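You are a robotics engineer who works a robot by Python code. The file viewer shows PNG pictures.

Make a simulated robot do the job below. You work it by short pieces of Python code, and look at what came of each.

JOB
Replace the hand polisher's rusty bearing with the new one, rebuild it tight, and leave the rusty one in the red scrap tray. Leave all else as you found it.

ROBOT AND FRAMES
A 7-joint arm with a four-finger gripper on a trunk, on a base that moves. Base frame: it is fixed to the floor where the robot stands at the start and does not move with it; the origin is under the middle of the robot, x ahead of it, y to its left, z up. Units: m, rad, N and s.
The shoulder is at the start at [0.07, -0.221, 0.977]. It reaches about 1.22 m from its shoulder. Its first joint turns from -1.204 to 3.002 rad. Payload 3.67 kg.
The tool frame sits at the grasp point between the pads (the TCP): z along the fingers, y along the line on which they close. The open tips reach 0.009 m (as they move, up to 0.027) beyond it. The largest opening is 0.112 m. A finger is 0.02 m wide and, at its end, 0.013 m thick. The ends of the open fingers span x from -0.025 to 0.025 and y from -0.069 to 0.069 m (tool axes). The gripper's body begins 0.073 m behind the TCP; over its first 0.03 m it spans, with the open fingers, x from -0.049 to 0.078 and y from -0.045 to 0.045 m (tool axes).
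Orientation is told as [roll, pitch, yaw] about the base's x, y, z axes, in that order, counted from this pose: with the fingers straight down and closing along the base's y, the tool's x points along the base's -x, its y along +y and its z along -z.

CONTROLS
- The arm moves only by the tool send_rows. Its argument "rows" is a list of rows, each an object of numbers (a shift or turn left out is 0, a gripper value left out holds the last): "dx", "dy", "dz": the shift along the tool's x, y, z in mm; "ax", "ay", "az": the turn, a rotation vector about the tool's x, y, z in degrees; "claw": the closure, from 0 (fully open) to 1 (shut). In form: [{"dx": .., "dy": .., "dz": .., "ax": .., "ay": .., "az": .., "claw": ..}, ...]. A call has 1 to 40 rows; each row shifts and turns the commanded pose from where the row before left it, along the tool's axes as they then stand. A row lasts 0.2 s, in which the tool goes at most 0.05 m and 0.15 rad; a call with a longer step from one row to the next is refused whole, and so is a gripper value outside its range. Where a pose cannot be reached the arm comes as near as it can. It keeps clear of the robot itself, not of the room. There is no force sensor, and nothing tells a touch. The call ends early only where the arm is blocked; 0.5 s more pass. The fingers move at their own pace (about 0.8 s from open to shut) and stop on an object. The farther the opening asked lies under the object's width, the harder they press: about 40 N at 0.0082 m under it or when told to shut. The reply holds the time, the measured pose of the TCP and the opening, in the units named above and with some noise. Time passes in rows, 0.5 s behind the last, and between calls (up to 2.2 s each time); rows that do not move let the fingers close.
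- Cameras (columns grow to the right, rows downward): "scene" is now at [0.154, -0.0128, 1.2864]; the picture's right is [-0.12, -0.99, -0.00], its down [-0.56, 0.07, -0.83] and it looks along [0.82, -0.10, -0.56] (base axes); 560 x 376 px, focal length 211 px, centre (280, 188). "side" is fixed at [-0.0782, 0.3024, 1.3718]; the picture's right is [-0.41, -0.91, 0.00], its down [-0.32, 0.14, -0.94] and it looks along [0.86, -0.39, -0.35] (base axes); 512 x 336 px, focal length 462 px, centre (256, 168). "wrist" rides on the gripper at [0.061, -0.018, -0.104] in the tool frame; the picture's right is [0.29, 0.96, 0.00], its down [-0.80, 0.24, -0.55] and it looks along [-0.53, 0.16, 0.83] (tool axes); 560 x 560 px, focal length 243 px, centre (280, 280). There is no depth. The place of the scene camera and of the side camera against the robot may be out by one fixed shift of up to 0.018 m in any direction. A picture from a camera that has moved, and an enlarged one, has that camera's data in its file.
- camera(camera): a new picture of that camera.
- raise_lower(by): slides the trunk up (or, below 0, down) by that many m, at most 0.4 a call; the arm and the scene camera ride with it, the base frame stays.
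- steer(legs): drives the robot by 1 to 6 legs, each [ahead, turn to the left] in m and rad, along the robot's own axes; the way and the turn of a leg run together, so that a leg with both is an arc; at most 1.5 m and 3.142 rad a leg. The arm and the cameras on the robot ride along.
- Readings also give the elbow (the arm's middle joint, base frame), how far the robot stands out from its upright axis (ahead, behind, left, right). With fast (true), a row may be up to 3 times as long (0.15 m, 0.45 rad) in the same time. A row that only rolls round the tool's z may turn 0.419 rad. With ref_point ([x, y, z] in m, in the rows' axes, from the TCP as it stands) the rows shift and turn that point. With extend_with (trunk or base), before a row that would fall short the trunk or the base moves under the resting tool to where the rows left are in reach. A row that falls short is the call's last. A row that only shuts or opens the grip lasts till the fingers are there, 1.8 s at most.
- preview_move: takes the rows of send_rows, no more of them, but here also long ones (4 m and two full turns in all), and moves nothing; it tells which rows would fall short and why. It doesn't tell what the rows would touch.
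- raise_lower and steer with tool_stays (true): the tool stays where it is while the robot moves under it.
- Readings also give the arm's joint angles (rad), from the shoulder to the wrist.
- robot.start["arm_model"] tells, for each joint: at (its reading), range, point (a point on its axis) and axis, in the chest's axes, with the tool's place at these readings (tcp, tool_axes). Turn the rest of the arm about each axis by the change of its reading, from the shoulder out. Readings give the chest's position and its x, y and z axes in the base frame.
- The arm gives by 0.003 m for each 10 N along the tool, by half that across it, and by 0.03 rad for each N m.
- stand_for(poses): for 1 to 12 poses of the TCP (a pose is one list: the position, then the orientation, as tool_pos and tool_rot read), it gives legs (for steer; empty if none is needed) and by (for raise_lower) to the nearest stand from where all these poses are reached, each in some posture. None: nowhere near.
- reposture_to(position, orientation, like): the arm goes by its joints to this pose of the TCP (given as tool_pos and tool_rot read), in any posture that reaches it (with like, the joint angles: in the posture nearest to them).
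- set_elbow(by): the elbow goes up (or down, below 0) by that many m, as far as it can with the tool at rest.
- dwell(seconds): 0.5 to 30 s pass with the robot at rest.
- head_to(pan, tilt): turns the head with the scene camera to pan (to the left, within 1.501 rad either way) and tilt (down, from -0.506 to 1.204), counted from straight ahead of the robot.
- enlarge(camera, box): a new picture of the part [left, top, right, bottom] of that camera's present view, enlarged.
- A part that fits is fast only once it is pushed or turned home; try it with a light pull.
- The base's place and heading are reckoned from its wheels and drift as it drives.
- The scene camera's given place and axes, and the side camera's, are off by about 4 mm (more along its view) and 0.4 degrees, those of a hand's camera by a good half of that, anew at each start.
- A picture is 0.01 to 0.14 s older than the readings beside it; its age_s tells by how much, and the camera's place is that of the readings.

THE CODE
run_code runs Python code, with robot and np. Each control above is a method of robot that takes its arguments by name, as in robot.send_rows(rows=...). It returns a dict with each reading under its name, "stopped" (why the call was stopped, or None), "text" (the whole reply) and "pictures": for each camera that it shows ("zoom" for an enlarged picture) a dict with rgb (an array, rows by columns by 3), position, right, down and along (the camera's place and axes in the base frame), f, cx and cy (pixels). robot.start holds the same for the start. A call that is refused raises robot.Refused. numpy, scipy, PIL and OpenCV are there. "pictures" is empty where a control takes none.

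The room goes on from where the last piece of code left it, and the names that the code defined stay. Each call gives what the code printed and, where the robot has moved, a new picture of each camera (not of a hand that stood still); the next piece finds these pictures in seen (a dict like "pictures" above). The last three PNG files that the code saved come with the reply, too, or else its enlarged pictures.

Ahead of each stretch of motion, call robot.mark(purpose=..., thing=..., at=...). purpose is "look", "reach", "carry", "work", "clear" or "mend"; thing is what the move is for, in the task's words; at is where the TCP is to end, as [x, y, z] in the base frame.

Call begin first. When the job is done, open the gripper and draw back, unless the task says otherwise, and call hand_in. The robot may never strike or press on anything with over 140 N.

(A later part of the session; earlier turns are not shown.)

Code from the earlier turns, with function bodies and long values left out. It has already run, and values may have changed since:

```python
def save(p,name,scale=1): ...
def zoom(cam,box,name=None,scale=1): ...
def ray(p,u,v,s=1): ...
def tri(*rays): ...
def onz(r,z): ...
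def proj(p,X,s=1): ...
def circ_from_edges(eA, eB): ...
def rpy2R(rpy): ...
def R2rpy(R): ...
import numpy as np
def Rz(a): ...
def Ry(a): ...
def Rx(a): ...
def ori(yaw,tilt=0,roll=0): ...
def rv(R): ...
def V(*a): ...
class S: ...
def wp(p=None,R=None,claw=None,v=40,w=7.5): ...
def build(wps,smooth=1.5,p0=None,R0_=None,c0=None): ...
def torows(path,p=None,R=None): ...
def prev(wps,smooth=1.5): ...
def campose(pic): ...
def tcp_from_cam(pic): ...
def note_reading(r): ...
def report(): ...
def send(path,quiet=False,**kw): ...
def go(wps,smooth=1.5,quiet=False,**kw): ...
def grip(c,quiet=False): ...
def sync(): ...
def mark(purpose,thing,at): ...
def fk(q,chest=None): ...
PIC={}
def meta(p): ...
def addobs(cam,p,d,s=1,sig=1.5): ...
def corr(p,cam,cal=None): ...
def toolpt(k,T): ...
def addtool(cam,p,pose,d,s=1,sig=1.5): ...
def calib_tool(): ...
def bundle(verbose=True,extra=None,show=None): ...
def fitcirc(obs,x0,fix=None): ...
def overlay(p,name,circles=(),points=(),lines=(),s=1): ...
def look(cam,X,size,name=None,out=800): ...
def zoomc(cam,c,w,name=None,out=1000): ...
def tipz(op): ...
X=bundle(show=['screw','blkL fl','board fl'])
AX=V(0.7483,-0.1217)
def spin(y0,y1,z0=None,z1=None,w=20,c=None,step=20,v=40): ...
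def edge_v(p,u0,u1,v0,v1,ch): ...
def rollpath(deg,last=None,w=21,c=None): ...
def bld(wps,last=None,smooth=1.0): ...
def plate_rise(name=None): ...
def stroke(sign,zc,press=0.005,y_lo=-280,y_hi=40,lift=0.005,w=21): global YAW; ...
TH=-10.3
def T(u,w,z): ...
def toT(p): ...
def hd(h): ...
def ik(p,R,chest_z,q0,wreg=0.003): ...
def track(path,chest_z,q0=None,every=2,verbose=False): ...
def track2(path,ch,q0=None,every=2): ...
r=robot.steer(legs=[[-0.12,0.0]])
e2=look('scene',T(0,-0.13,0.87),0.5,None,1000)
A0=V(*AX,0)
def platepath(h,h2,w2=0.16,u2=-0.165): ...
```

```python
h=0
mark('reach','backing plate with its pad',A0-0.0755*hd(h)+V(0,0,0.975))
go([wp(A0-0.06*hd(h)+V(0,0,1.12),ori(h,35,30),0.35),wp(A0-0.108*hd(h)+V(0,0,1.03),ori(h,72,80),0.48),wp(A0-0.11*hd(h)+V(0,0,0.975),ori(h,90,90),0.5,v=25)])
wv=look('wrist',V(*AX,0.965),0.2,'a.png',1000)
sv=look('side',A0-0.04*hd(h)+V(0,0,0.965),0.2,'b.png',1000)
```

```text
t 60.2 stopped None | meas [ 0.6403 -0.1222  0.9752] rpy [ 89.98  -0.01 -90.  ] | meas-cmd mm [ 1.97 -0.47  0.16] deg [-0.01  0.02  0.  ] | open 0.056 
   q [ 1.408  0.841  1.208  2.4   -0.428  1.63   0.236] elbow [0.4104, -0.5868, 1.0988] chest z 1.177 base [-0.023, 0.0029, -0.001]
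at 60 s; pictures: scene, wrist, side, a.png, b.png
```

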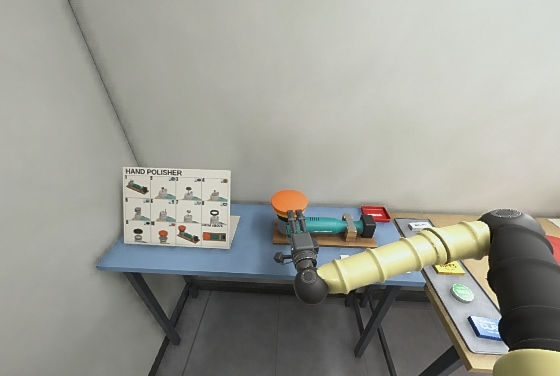

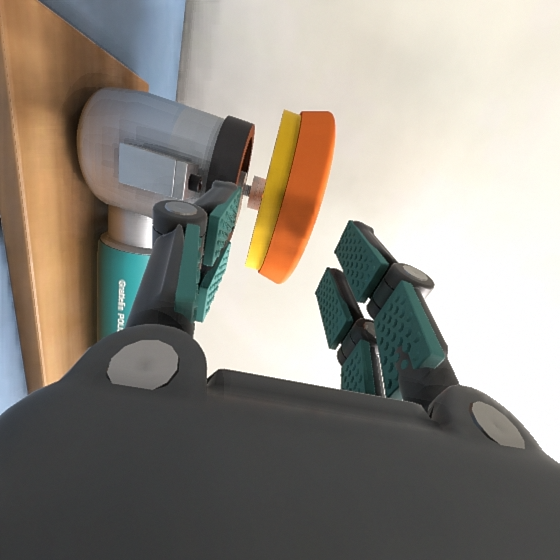

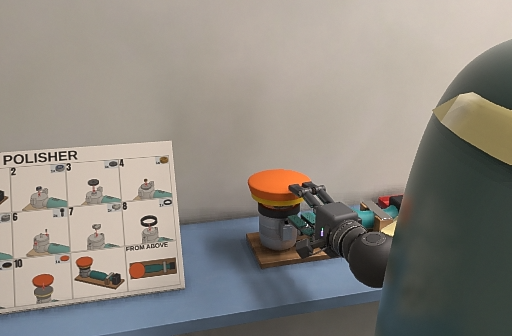

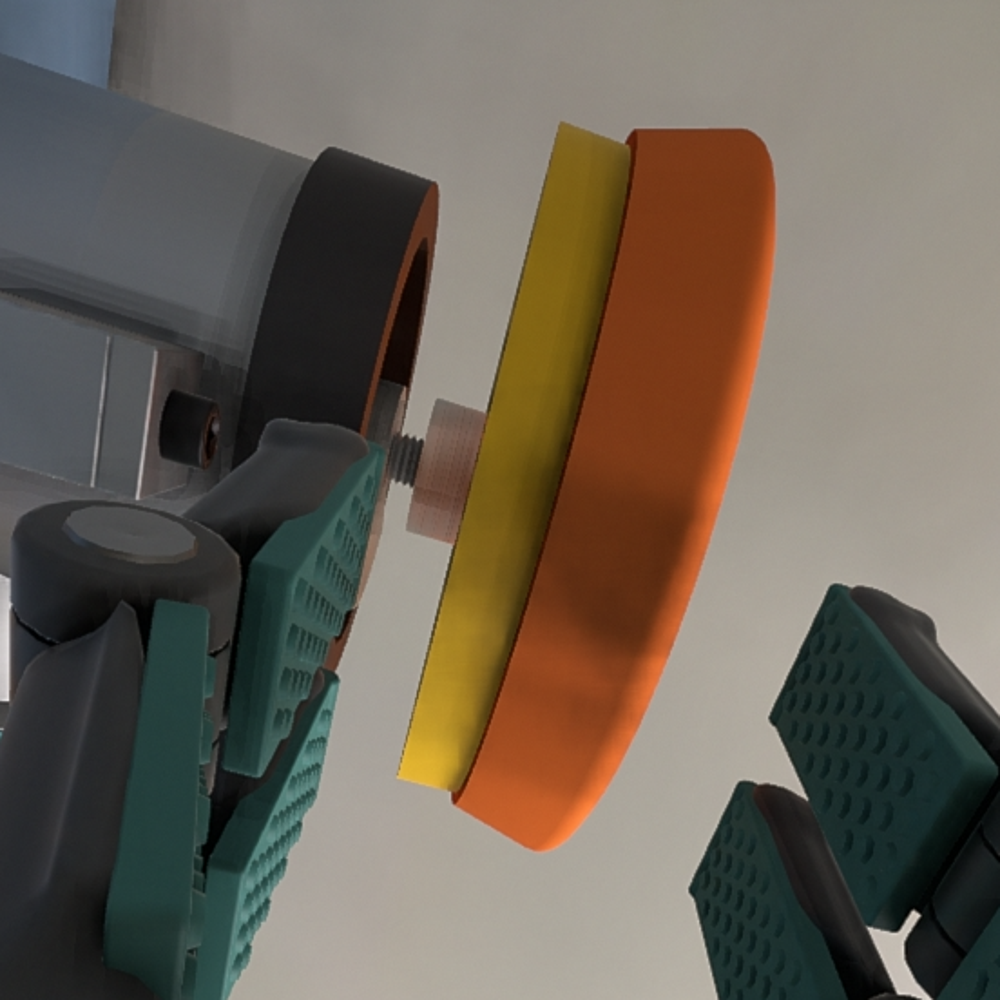

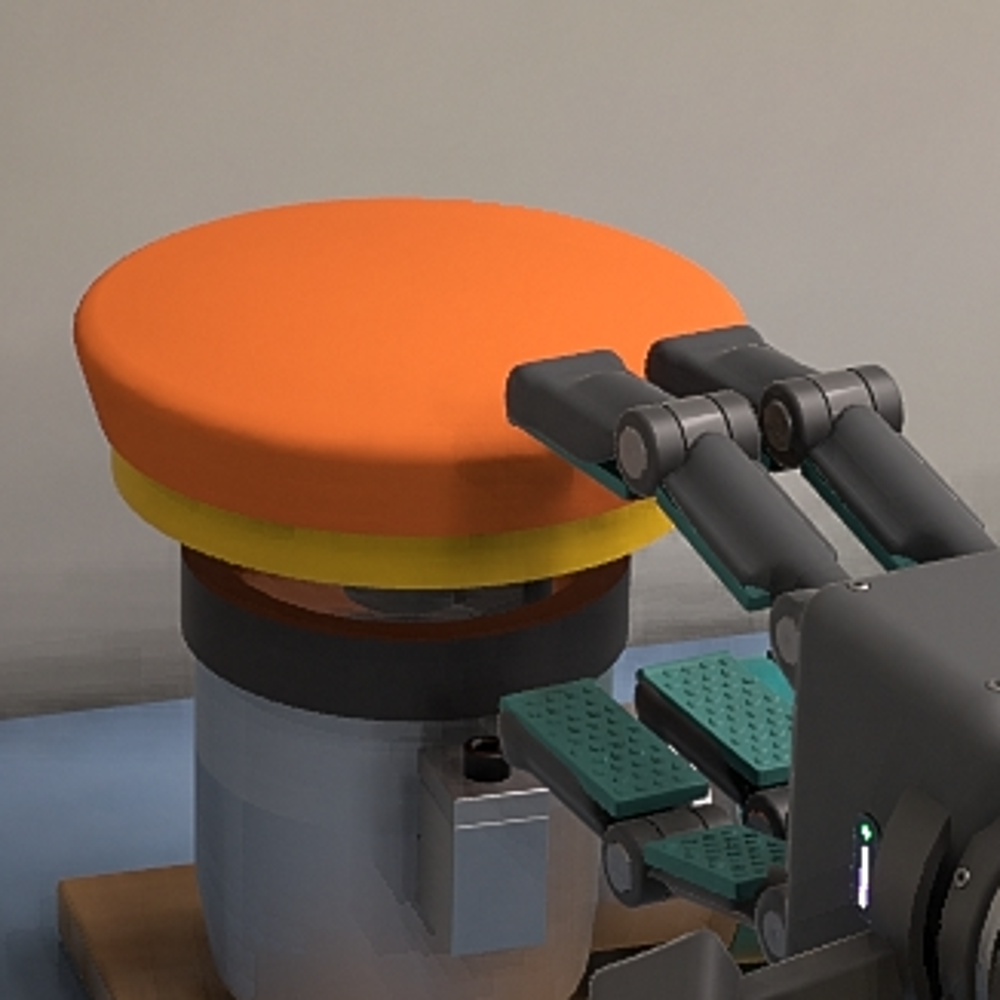

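```python
print('plate bottom',fitcirc([(wv,[(561,122),(398,777),(480,440),(520,285),(440,605)],1),(sv,[(400,588),(200,550),(600,557),(112,470)],1)],[*AX,0.958,0.061]))
print('pad bottom',fitcirc([(wv,[(636,129),(453,800),(570,455),(609,290),(515,640)],1),(sv,[(400,537),(200,500),(600,515)],1)],[*AX,0.969,0.063]))
print('ring top',fitcirc([(wv,[(438,190),(376,375),(400,275)],1),(sv,[(400,640),(250,613),(560,617),(182,550)],1)],[*AX,0.94,0.0475]))
def onaxis(p,uv,rad=0,c=None):
    # height of the point where the ray meets the cylinder of radius rad (near side), or passes the axis
    c=AX if c is None else c
    o,d=ray(p,*uv); oo=o[:2]-c; dd=d[:2]; t0=-(oo@dd)/(dd@dd); m=np.linalg.norm(oo+dd*t0)
    t=t0-(np.sqrt(rad**2-m**2)/np.linalg.norm(dd) if rad>m else 0)
    return round(float(o[2]+d[2]*t),4),round(float(m),4)
for n,uv,rad in (('pad top',(690,560),0.066),('pad top',(762,300),0.066),('hub bot L',(437,398),0),('hub bot R',(407,530),0),('hub top',(486,412),0),('thread',(412,435),0),('thread',(402,484),0),('cw top',(405,384),0)):
    print(n,onaxis(wv,uv,rad))
```

```text
plate bottom (array([ 0.7464, -0.1191,  0.9583,  0.0601]), 0.2367246359158861)
pad bottom (array([ 0.7443, -0.1185,  0.9703,  0.0616]), 0.26968944610259066)
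ring top (array([ 0.7444, -0.1189,  0.9408,  0.0461]), 0.21566151257321245)
pad top (0.9908, 0.0007)
pad top (0.9918, 0.0477)
hub bot L (0.9485, 0.0145)
hub bot R (0.9487, 0.0108)
hub top (0.9582, 0.0148)
thread (0.9454, 0.0067)
thread (0.9457, 0.0026)
cw top (0.9421, 0.0152)
at 60 s; pictures: none, as the robot has not moved
```

```python
def table(n=20):
    for L in S.log[-n:]:
        cp,cR=L[2];R=cR@S.cR.T;pc=cp-R@S.cp;pf=fk(L[3],L[4])[0]
        print('read-cam',np.round((L[0]-pc)*1000,1),'fk-cam',np.round((pf-pc)*1000,1),'fk-read',np.round((pf-L[0])*1000,1),'cam-cmd',None if L[5] is None else np.round((pc-L[5])*1000,1))
S.p=S.p+0.6*(S.mp-S.p)
G_plate=V(0.6708,-0.120,0.9748)
go([wp(G_plate,ori(0,90,90),0.58,v=10)],smooth=1)
mark('reach','backing plate with its pad',G_plate)
grip(1.0)
table()
wv=look('wrist',V(*AX,0.965),0.2,'a.png',1000)
```

```text
t 61.6 stopped None | meas [ 0.6715 -0.119   0.9763] rpy [ 90.07   0.08 -90.05] | meas-cmd mm [0.69 1.   1.54] deg [ 0.08 -0.07 -0.05] | open 0.0467 
   q [ 1.426  0.826  1.218  2.337 -0.398  1.583  0.255] elbow [0.4193, -0.5792, 1.1103] chest z 1.177 base [-0.023, 0.0029, -0.001]
t 66.7 stopped None | meas [ 0.6719 -0.1189  0.9762] rpy [ 90.     0.06 -90.05] | meas-cmd mm [1.11 1.12 1.44] deg [ 0.06  0.   -0.05] | open 0.035 
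   q [ 1.426  0.826  1.218  2.337 -0.396  1.581  0.255] elbow [0.421, -0.5805, 1.1104] chest z 1.177 base [-0.023, 0.0029, -0.001]
read-cam [ 0.5  0.2 -1.3] fk-cam [ 1.3 -0.6  0.7] fk-read [ 0.8 -0.8  2. ] cam-cmd None
read-cam [ 1.3  0.5 -0.5] fk-cam [ 2.3 -0.1  1.5] fk-read [ 1.  -0.5  2. ] cam-cmd [-2.9 -1.  -2. ]
read-cam [-1.  -0.6  0.5] fk-cam [-1.5 -0.5  2. ] fk-read [-0.5  0.2  1.4] cam-cmd [ 2.9  0.7 -2.2]
read-cam [ 0.9 -0.9  1.2] fk-cam [-0.4  0.6  0.9] fk-read [-1.3  1.4 -0.3] cam-cmd [-1.8 -0.5  8. ]
read-cam [ 0.4 -1.  -0. ] fk-cam [-0.8 -0.1 -0.2] fk-read [-1.2  0.8 -0.2] cam-cmd [-1.8 -0.   9.3]
read-cam [ 0.9 -1.2 -1.5] fk-cam [ 0.1 -1.1 -2.1] fk-read [-0.8  0.1 -0.6] cam-cmd [-3.  -0.  20.5]
read-cam [-0.3  1.3  0.8] fk-cam [-0.6  0.8  0.9] fk-read [-0.3 -0.5  0.1] cam-cmd [-1.   0.6  8.3]
read-cam [ 0.2  0.9 -0. ] fk-cam [-0.5 -0.1  1.2] fk-read [-0.7 -1.   1.2] cam-cmd [-1.  -0.3  7.2]
read-cam [0.8 0.5 0.4] fk-cam [-1.6 -0.3  0.4] fk-read [-2.4 -0.8 -0. ] cam-cmd [-1.6  0.3  7.2]
read-cam [ 1.6 -0.3 -0.3] fk-cam [ 0.  -0.8 -0.1] fk-read [-1.6 -0.4  0.2] cam-cmd [-1.9  0.5  7. ]
read-cam [ 1.7 -0.7  0.7] fk-cam [ 1.3 -1.6  0.7] fk-read [-0.4 -0.9  0. ] cam-cmd [-3.1  0.8  5.7]
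read-cam [-0.4 -0.7  0.6] fk-cam [ 1.  -0.1  1.3] fk-read [1.4 0.6 0.7] cam-cmd [-24.2  -1.  199.7]
read-cam [-0.9 -0.2  0.5] fk-cam [-0.9  0.6  2.2] fk-read [-0.   0.8  1.6] cam-cmd [ 2.  -0.5  0.2]
read-cam [-1.1 -0.4 -0.7] fk-cam [-0.6 -0.6  0.2] fk-read [ 0.5 -0.2  1. ] cam-cmd [0.7 1.  1.5]
read-cam [-1.2 -0.4 -0.7] fk-cam [-1.1 -0.4 -0.2] fk-read [0.1 0.  0.5] cam-cmd [1.1 1.1 1.4]
at 67 s; pictures: scene, wrist, side, a.png
```

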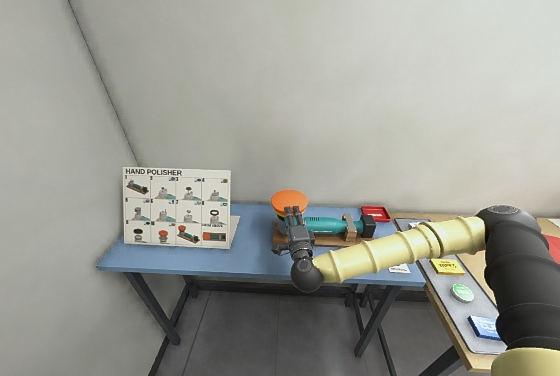

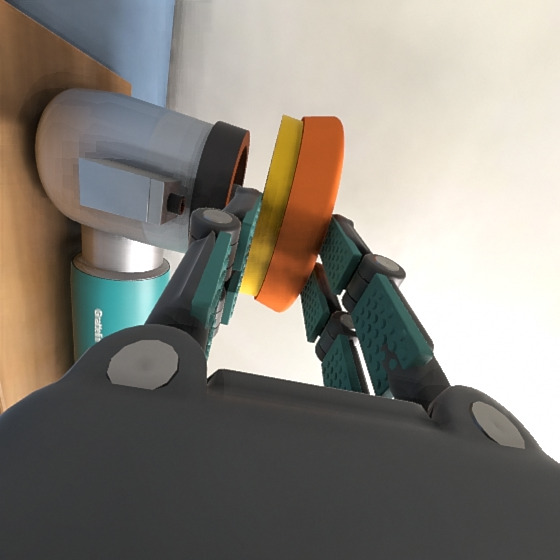

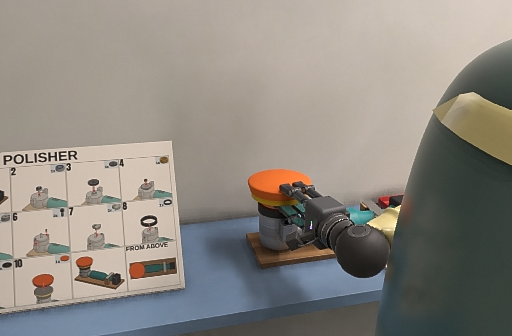

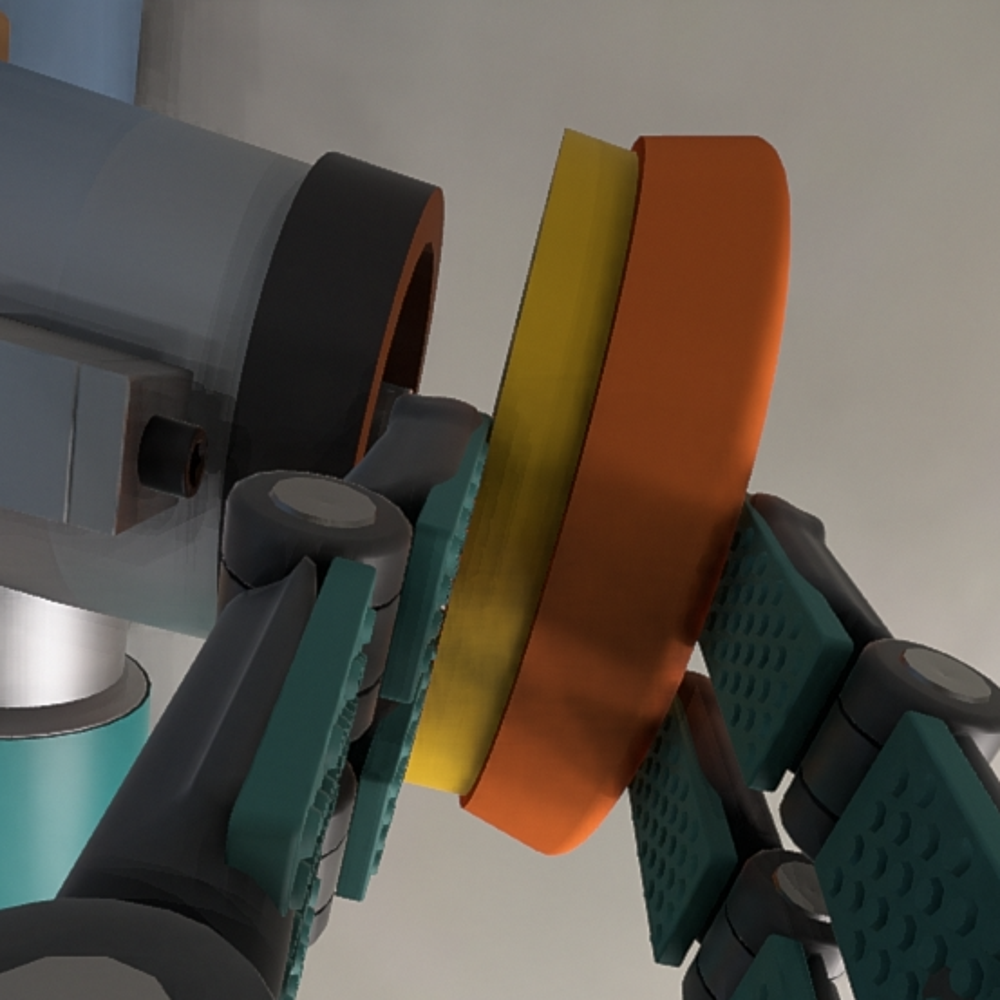

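```python
REC={'plate_grasp':(S.p.copy(),S.R.copy(),S.mp.copy(),S.mR.copy())}
PIC['plate_on']=wv
side_on=look('side',A0+V(0,0,0.965),0.2,None,1000); PIC['plate_on_side']=side_on
mark('carry','backing plate with its pad',T(-0.165,0.16,0.845)-0.0755*hd(8))
go([wp(S.p+V(0,0,0.022),v=6)],smooth=1)
wv2=look('wrist',V(*AX,0.965),0.2,'a.png',1000)
sv2=look('side',V(*AX,0.965),0.2,'b.png',1000)
```

```text
t 70.3 stopped None | meas [ 0.6698 -0.1196  0.998 ] rpy [ 89.94   0.08 -90.06] | meas-cmd mm [-0.98  0.39  1.2 ] deg [ 0.08  0.06 -0.06] | open 0.035 
   q [ 1.456  0.834  1.246  2.363 -0.349  1.583  0.229] elbow [0.4196, -0.5855, 1.1201] chest z 1.1733 base [-0.023, 0.0029, -0.001]
at 71 s; pictures: scene, wrist, side, a.png, b.png
```

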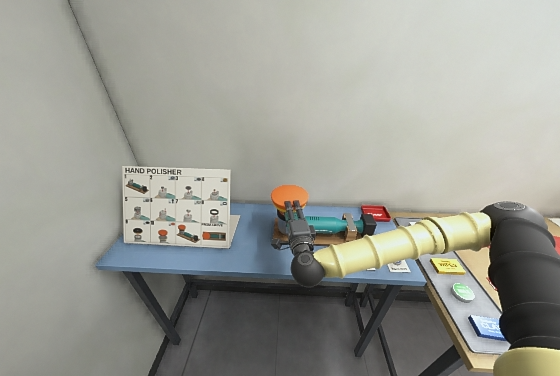

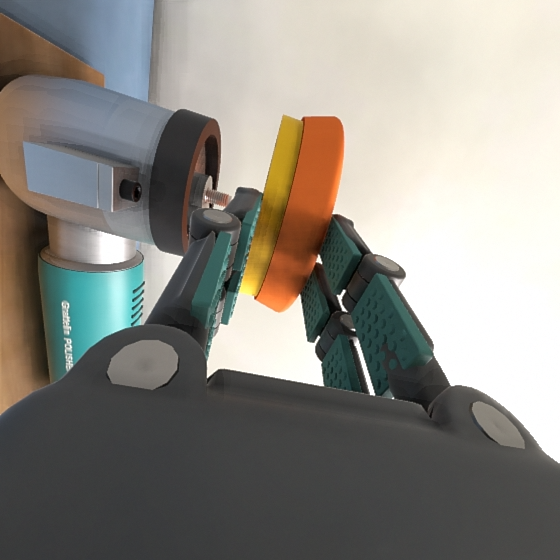

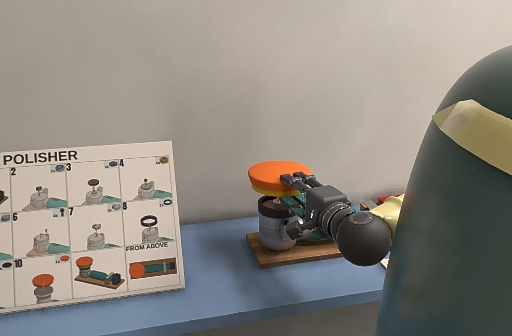

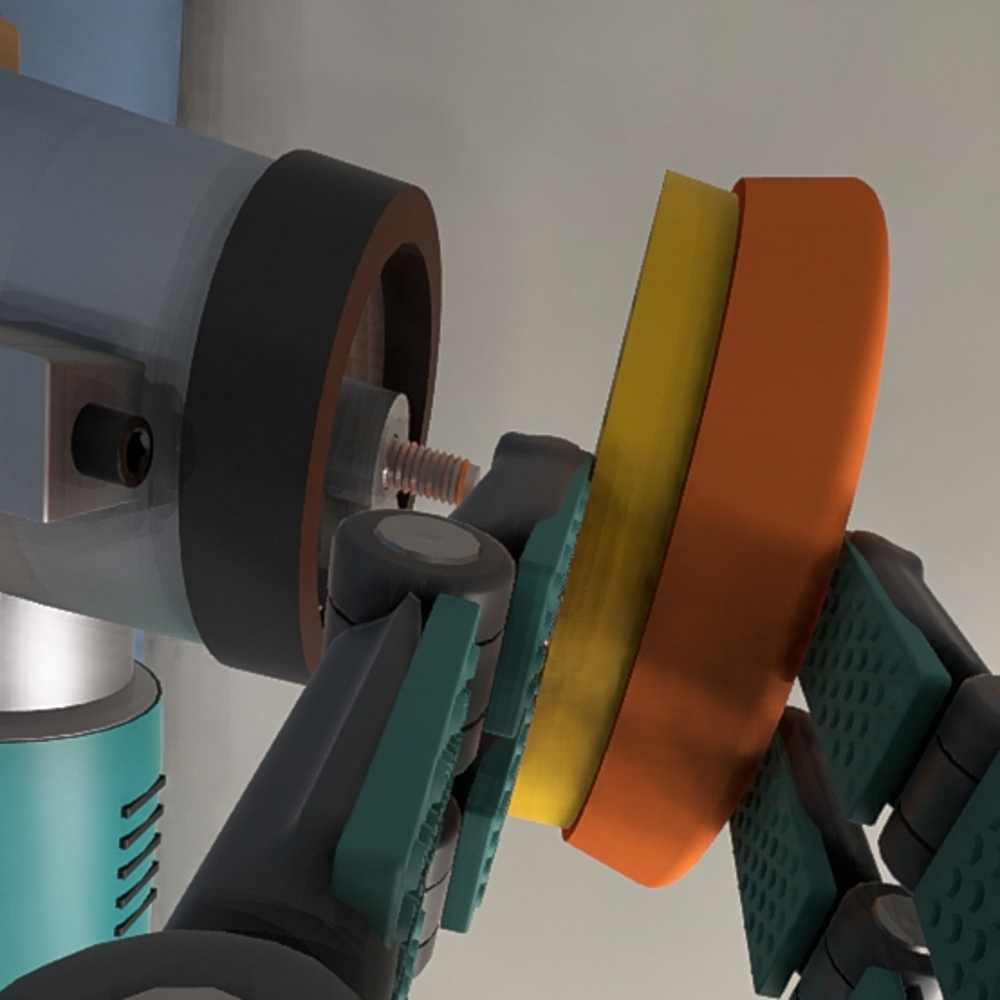

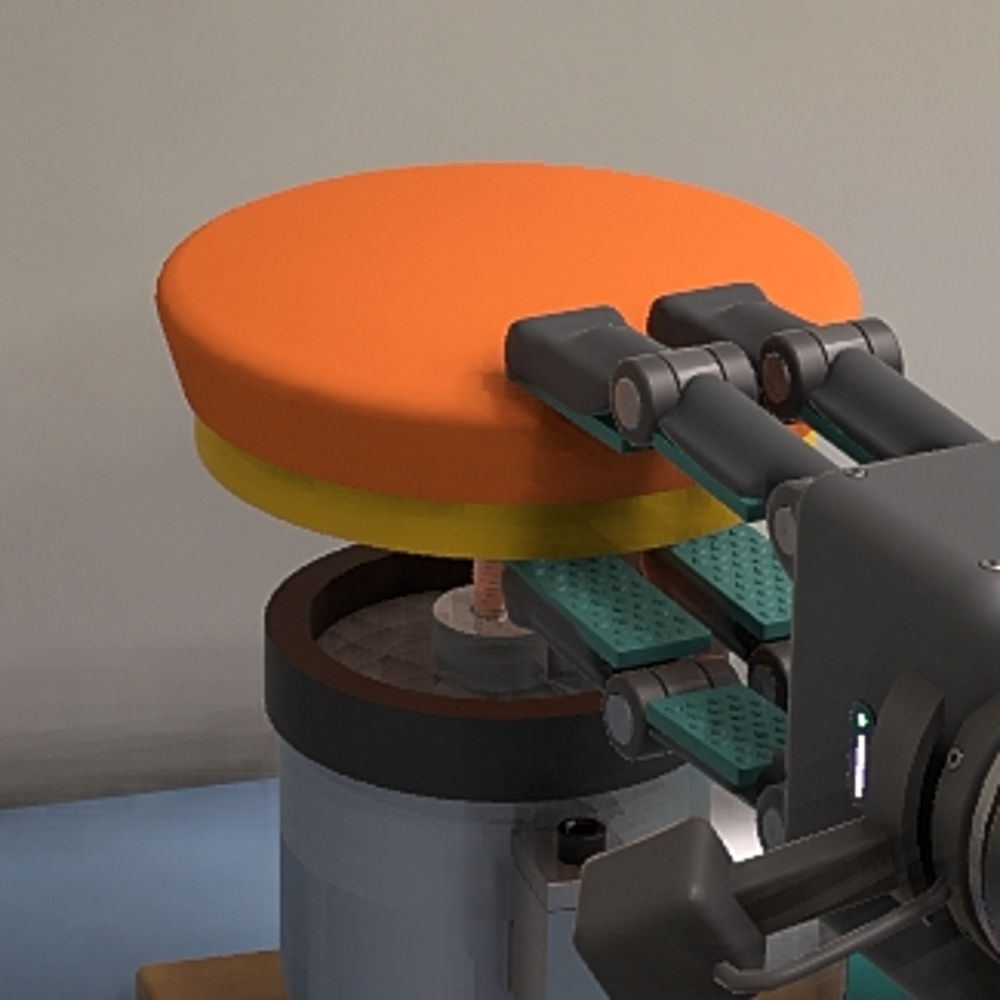

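```python
wa=corr(PIC['w1a'],'wrist');wb=corr(PIC['w1b'],'wrist')
print('board bottom',onaxis(wa,(258,135),0,X['board fl'][:2]),'blk bottom',onaxis(wb,(218,256),0,X['blkL fl'][:2]),onaxis(wb,(656,348),0,X['blkL bl'][:2]),onaxis(wb,(121,654),0,X['blkR fl'][:2]))
ZT=0.818
e1=look('side',T(-0.16,0.16,ZT),0.2,None,800); e2=look('scene',T(-0.13,0.16,ZT),0.24,None,800)
for e,n in ((e1,'a.png'),(e2,'b.png')):
    overlay(e,n,circles=[(*T(-0.172,0.16,0)[:2],ZT,0.013),(*T(-0.172,0.16,0)[:2],ZT,0.069)],lines=[(T(-0.204,-0.1,ZT),T(-0.204,0.4,ZT))])
```

```text
board bottom (0.82, 0.0004) blk bottom (0.8197, 0.0001) (0.8191, 0.0001) (0.8204, 0.0001)
at 73 s; pictures: a.png, b.png
```

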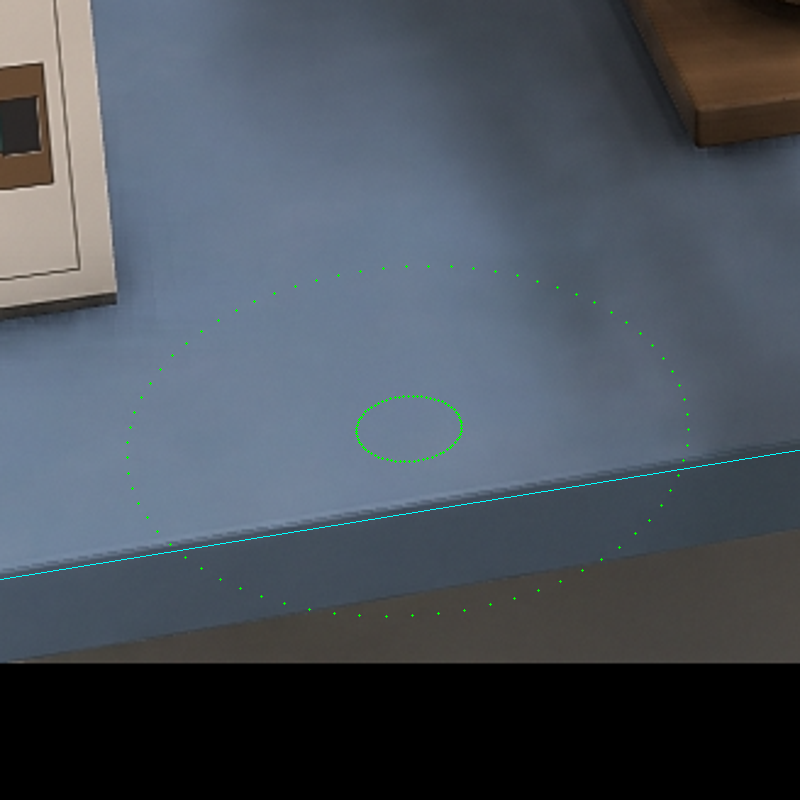

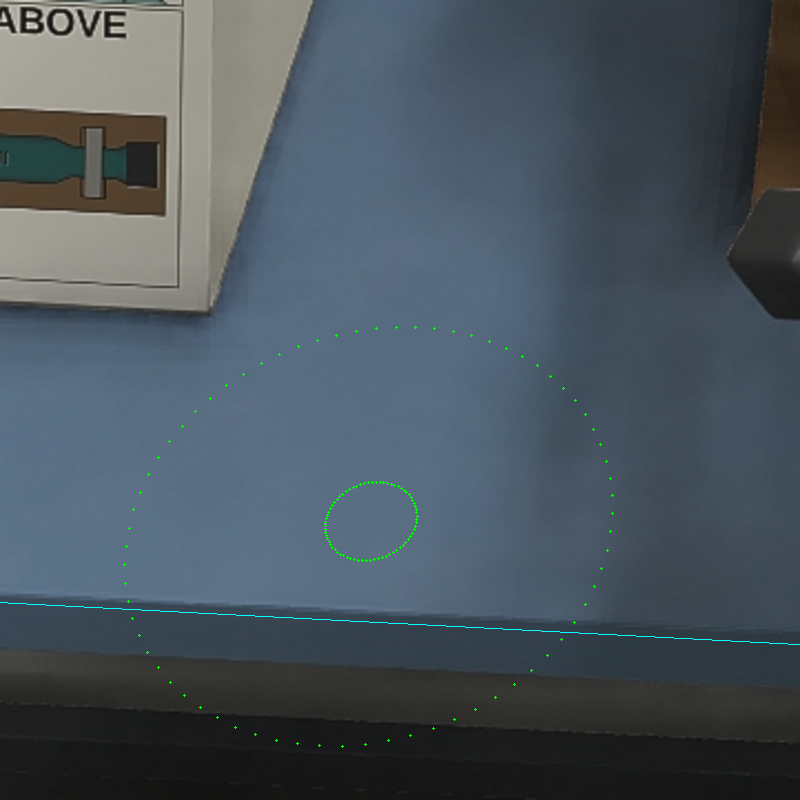

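```python
ZT=0.820; h2=5
L_plate=T(-0.170,0.16,0)-0.0755*hd(h2)
w=[wp(V(L_plate[0]+0.055,L_plate[1]-0.075,1.0),ori(3,90,90),v=30),wp(L_plate+V(0,0,0.94),ori(h2,90,90),v=30),wp(L_plate+V(0,0,0.875),v=22)]
go(w,smooth=2)
sv=look('side',T(-0.19,0.16,0.85),0.25,'a.png',800)
```

```text
t 78.2 stopped None | meas [0.5346 0.0605 0.8737] rpy [ 89.74  -0.06 -85.03] | meas-cmd mm [ 0.17  1.   -1.32] deg [-0.08  0.26 -0.03] | open 0.035 
   q [ 1.005  0.459  1.304  2.297 -0.709  1.827  0.021] elbow [0.449, -0.4212, 0.9064] chest z 1.1748 base [-0.023, 0.0029, -0.001]
at 78 s; pictures: scene, wrist, side, a.png
```

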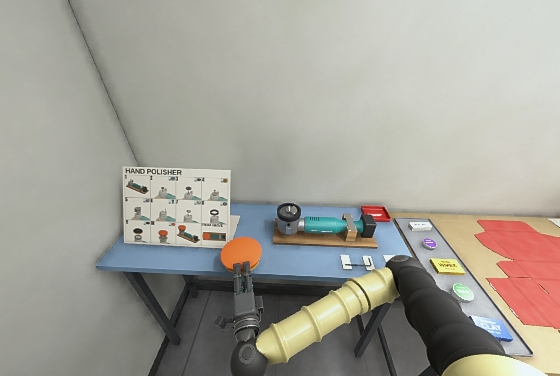

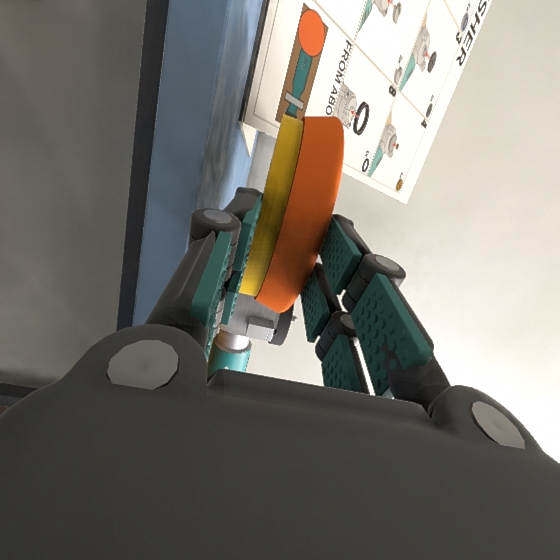

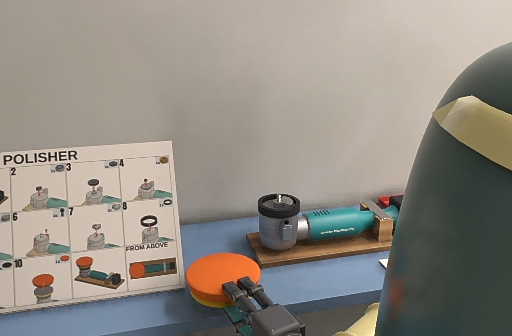

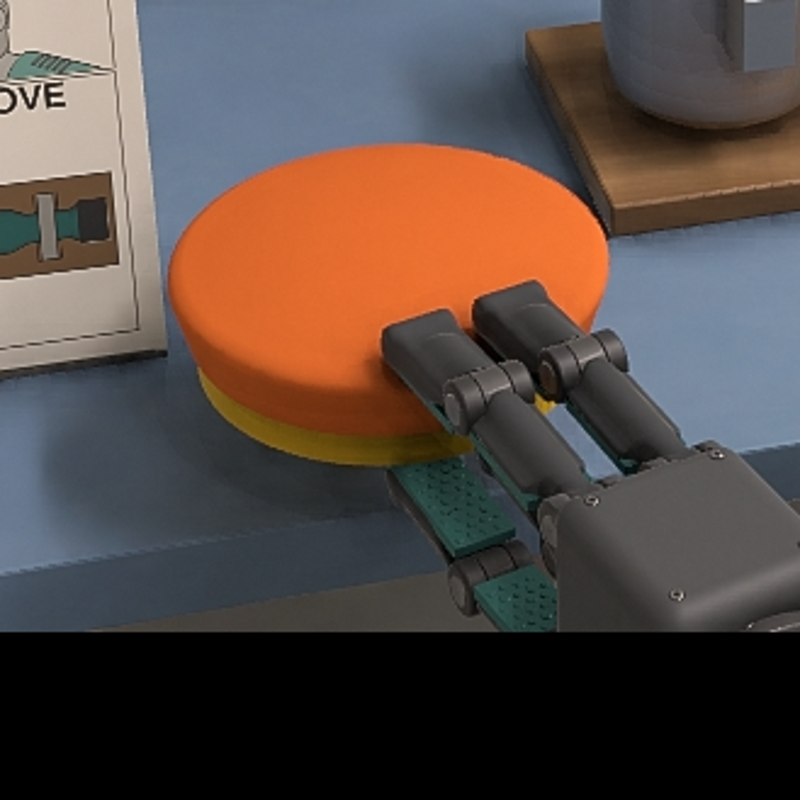

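```python
r=robot.raise_lower(by=0.06,tool_stays=True); note_reading(r); report()
if r['elbow'][2]>0.93:
    S.p=S.p+0.5*(S.mp-S.p)
    go([wp(L_plate+V(0,0,0.852),ori(h2,90,90),v=10),wp(L_plate+V(0,0,0.8465),v=3)],smooth=1)
sv=look('side',T(-0.19,0.16,0.85),0.2,'a.png',800)
```

```text
t 81.8 stopped None | meas [0.5349 0.0602 0.8738] rpy [ 89.71  -0.03 -85.04] | meas-cmd mm [ 0.47  0.67 -1.2 ] deg [-0.05  0.28 -0.04] | open 0.0349 
   q [ 0.955  0.459  1.255  2.208 -0.771  1.791  0.096] elbow [0.4359, -0.4222, 0.9426] chest z 1.2338 base [-0.023, 0.0029, -0.001]
t 83.5 stopped None | meas [0.5345 0.0604 0.847 ] rpy [ 89.98   0.11 -85.01] | meas-cmd mm [0.02 0.88 0.46] deg [ 0.11  0.03 -0.01] | open 0.0349 
   q [ 0.934  0.452  1.229  2.161 -0.801  1.784  0.134] elbow [0.4287, -0.4195, 0.936] chest z 1.2338 base [-0.023, 0.0029, -0.001]
at 84 s; pictures: scene, wrist, side, a.png
```

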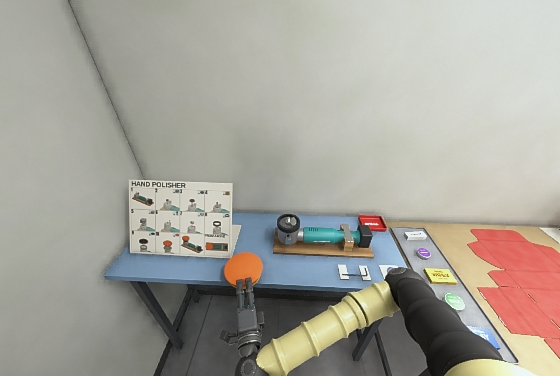

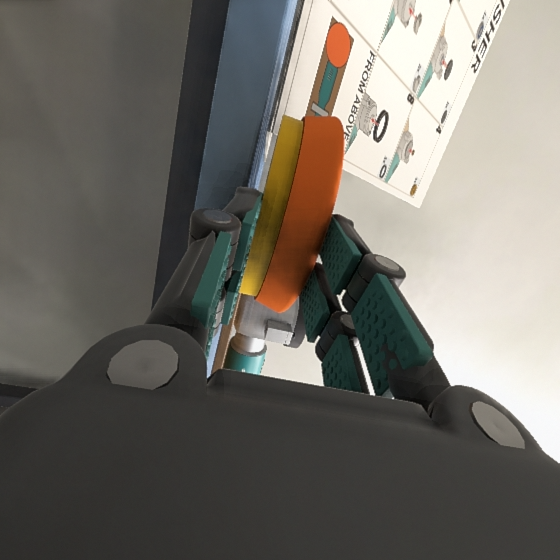

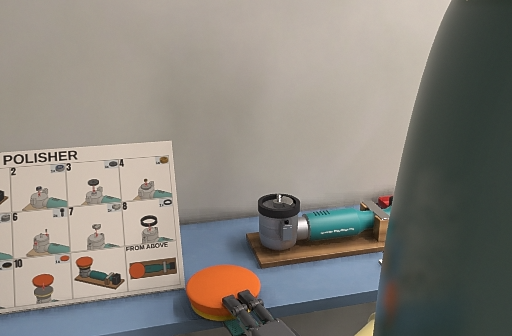

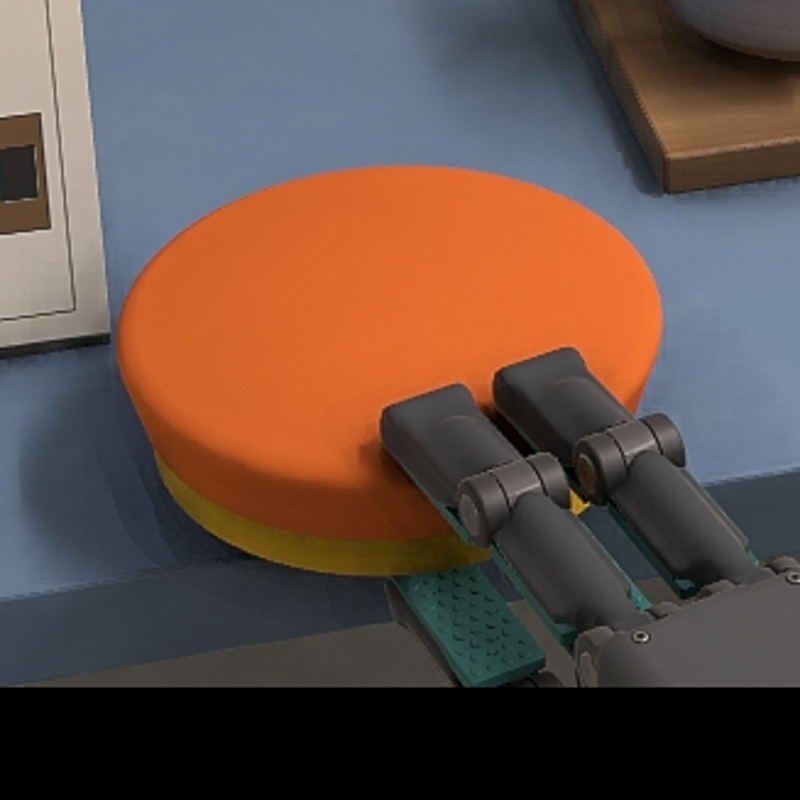

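```python
REC['plate_laid']=(S.p.copy(),S.R.copy(),S.mp.copy(),S.mR.copy())
PIC['plate_laid_w']=look('wrist',T(-0.170,0.16,0.845),0.2,None,1000)
hs=look('side',V(*AX,0.925),0.15,'a.png',1000); hc=look('scene',V(*AX,0.925),0.15,'b.png',1000)
```

```text
at 86 s; pictures: a.png, b.png
```

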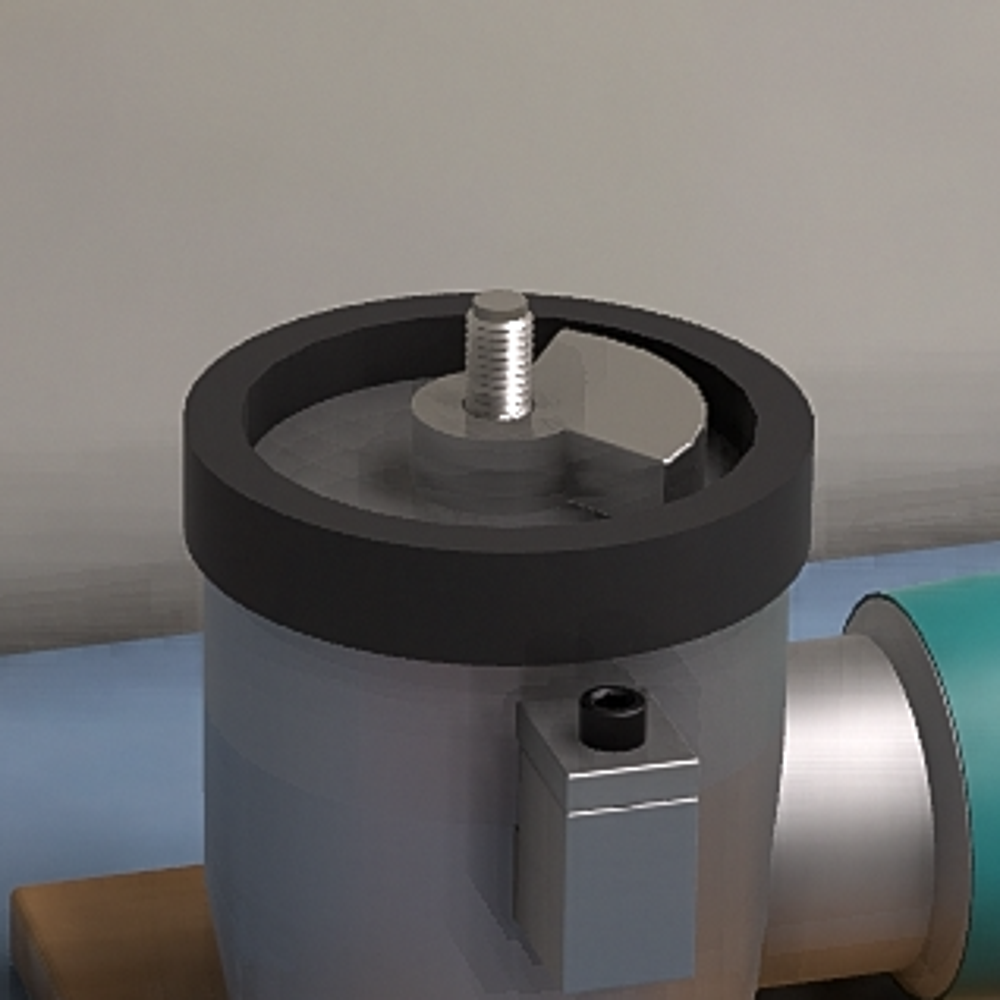

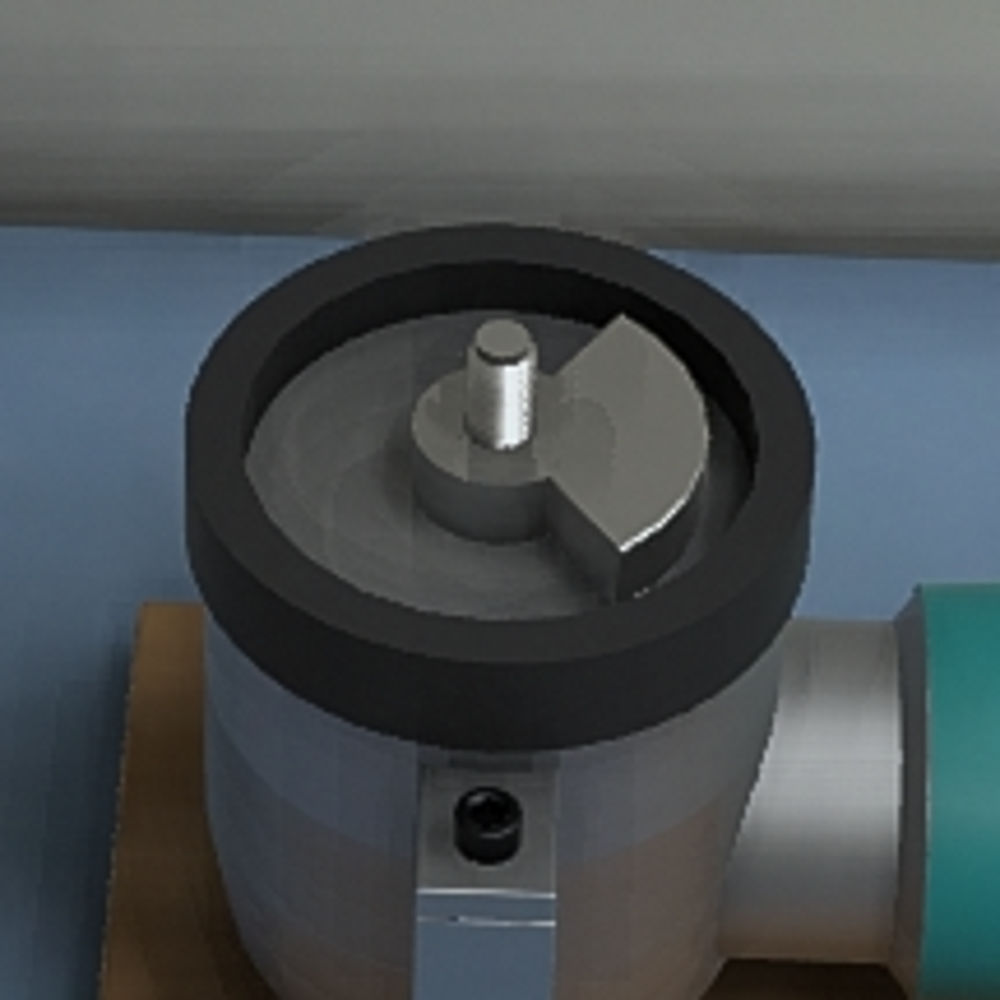

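```python
addobs('side',hs['raw'],{'spindle':(501,301),'cwF':(664,461),'cwB':(566,330),'screwF':(613,700),'earF fl':(568,775),'earF fr':(697,761),'lugF bl':(563,993),'lugF br':(693,976)},1,2)
addobs('scene',hc['raw'],{'spindle':(503,339),'cwF':(620,549),'cwB':(625,316),'screwF':(488,810),'earF fl':(419,890),'earF fr':(555,895)},1,2.5)
X=bundle(show=['spindle','cw','screw','ear'])
mark('clear','backing plate with its pad',S.p-0.035*hd(h2))
grip(0.55,quiet=True)
go([wp(S.p-0.033*hd(h2),v=14)],smooth=1,quiet=True)
mark('reach','black ring',V(*AX,0.938))
w=[wp(S.p+V(0,-0.01,0.07),ori(5,80,90),0.45,v=30),wp(V(0.62,-0.04,1.02),ori(0,40,50),0.2),wp(V(*AX,1.035),ori(TH,0,0),0.0),wp(V(*AX,1.0),v=20)]
print(prev(w))
```

```text
wrist [-2.8 -0.8  7.4] [0.02 0.21 0.17] +- [0.3 0.5 0.8]
scene [ -2.4   4.8 -11. ] [-0.27  0.09 -0.05] +- [0.4 0.7 0.9]
side [ -4.    7.  -10.4] [ 0.19 -0.01  0.21] +- [1.4 0.8 1.2]
{'sx': 19.0, 'sy': 41.1, 'z1': -129.4, 'z2': -87.5, 'bx': 26.1, 'by': 28.2, 'bz': -77.9, 'tx': 24.8, 'txi': 5.2, 'ty': 56.3, 'tz': 8.5}
bearing top  [ 0.5531 -0.4818  0.8346] [3.5 4.1 3.6]
cwB          [ 0.7702 -0.1432  0.9414] [1.3 0.7 1.2]
cwF          [ 0.721  -0.1337  0.9417] [1.1 0.6 1.1]
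earF fl      [ 0.6841 -0.0993  0.9152] [0.8 0.4 1. ]
earF fr      [ 0.6811 -0.1183  0.9149] [0.8 0.5 1. ]
screwF       [ 0.6922 -0.1104  0.921 ] [0.8 0.4 1. ]
spindle      [ 0.7484 -0.1207  0.9588] [1.2 0.6 1.1]
rms 0.49716432299705193
(21, 'every row is in reach')
at 88 s; pictures: scene, wrist, side
```

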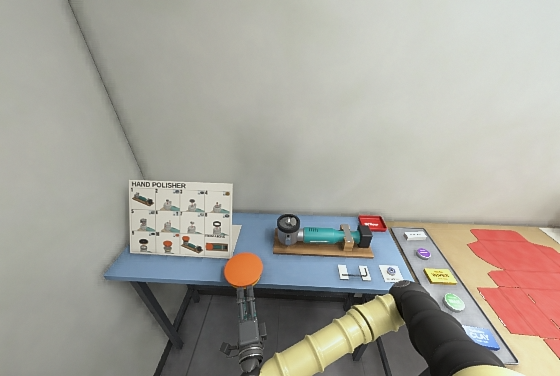

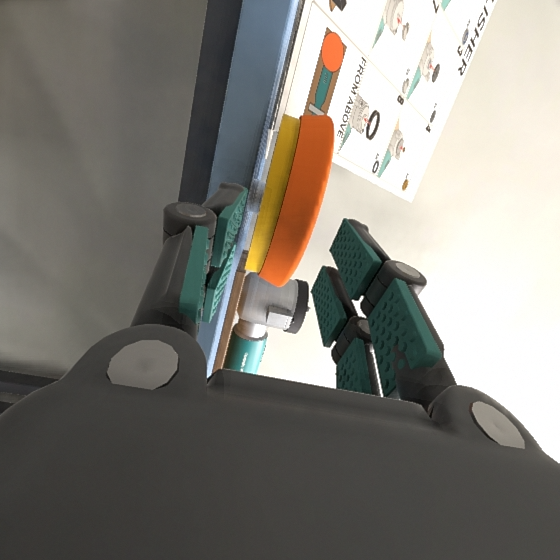

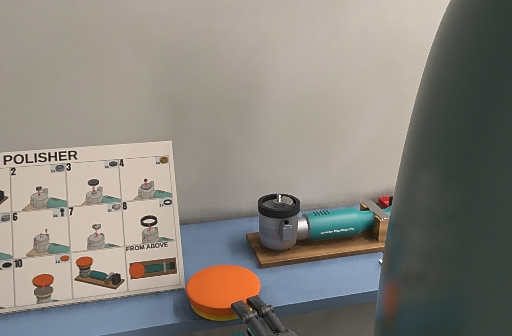

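```python
AX=V(0.7483,-0.1208)
w=[wp(S.p+V(-0.002,-0.01,0.085),ori(5,80,90),0.45,v=30),wp(V(0.62,-0.04,1.02),ori(0,40,50),0.2),wp(V(*AX,1.02),ori(TH,0,0),0.0),wp(V(*AX,0.985),v=20)]
go(w,smooth=2)
wv=look('wrist',V(*AX,0.935),0.17,'a.png',1000)
```

```text
t 92.5 stopped None | meas [ 0.7477 -0.122   0.9861] rpy [ -0.15   0.02 -10.37] | meas-cmd mm [-0.56 -1.17  1.07] deg [-0.15  0.04 -0.07] | open 0.1112 
   q [ 1.421  0.67   1.726  1.723  1.461  1.649 -1.922] elbow [0.4742, -0.5178, 1.1773] chest z 1.2329 base [-0.023, 0.0029, -0.001]
at 93 s; pictures: scene, wrist, side, a.png
```

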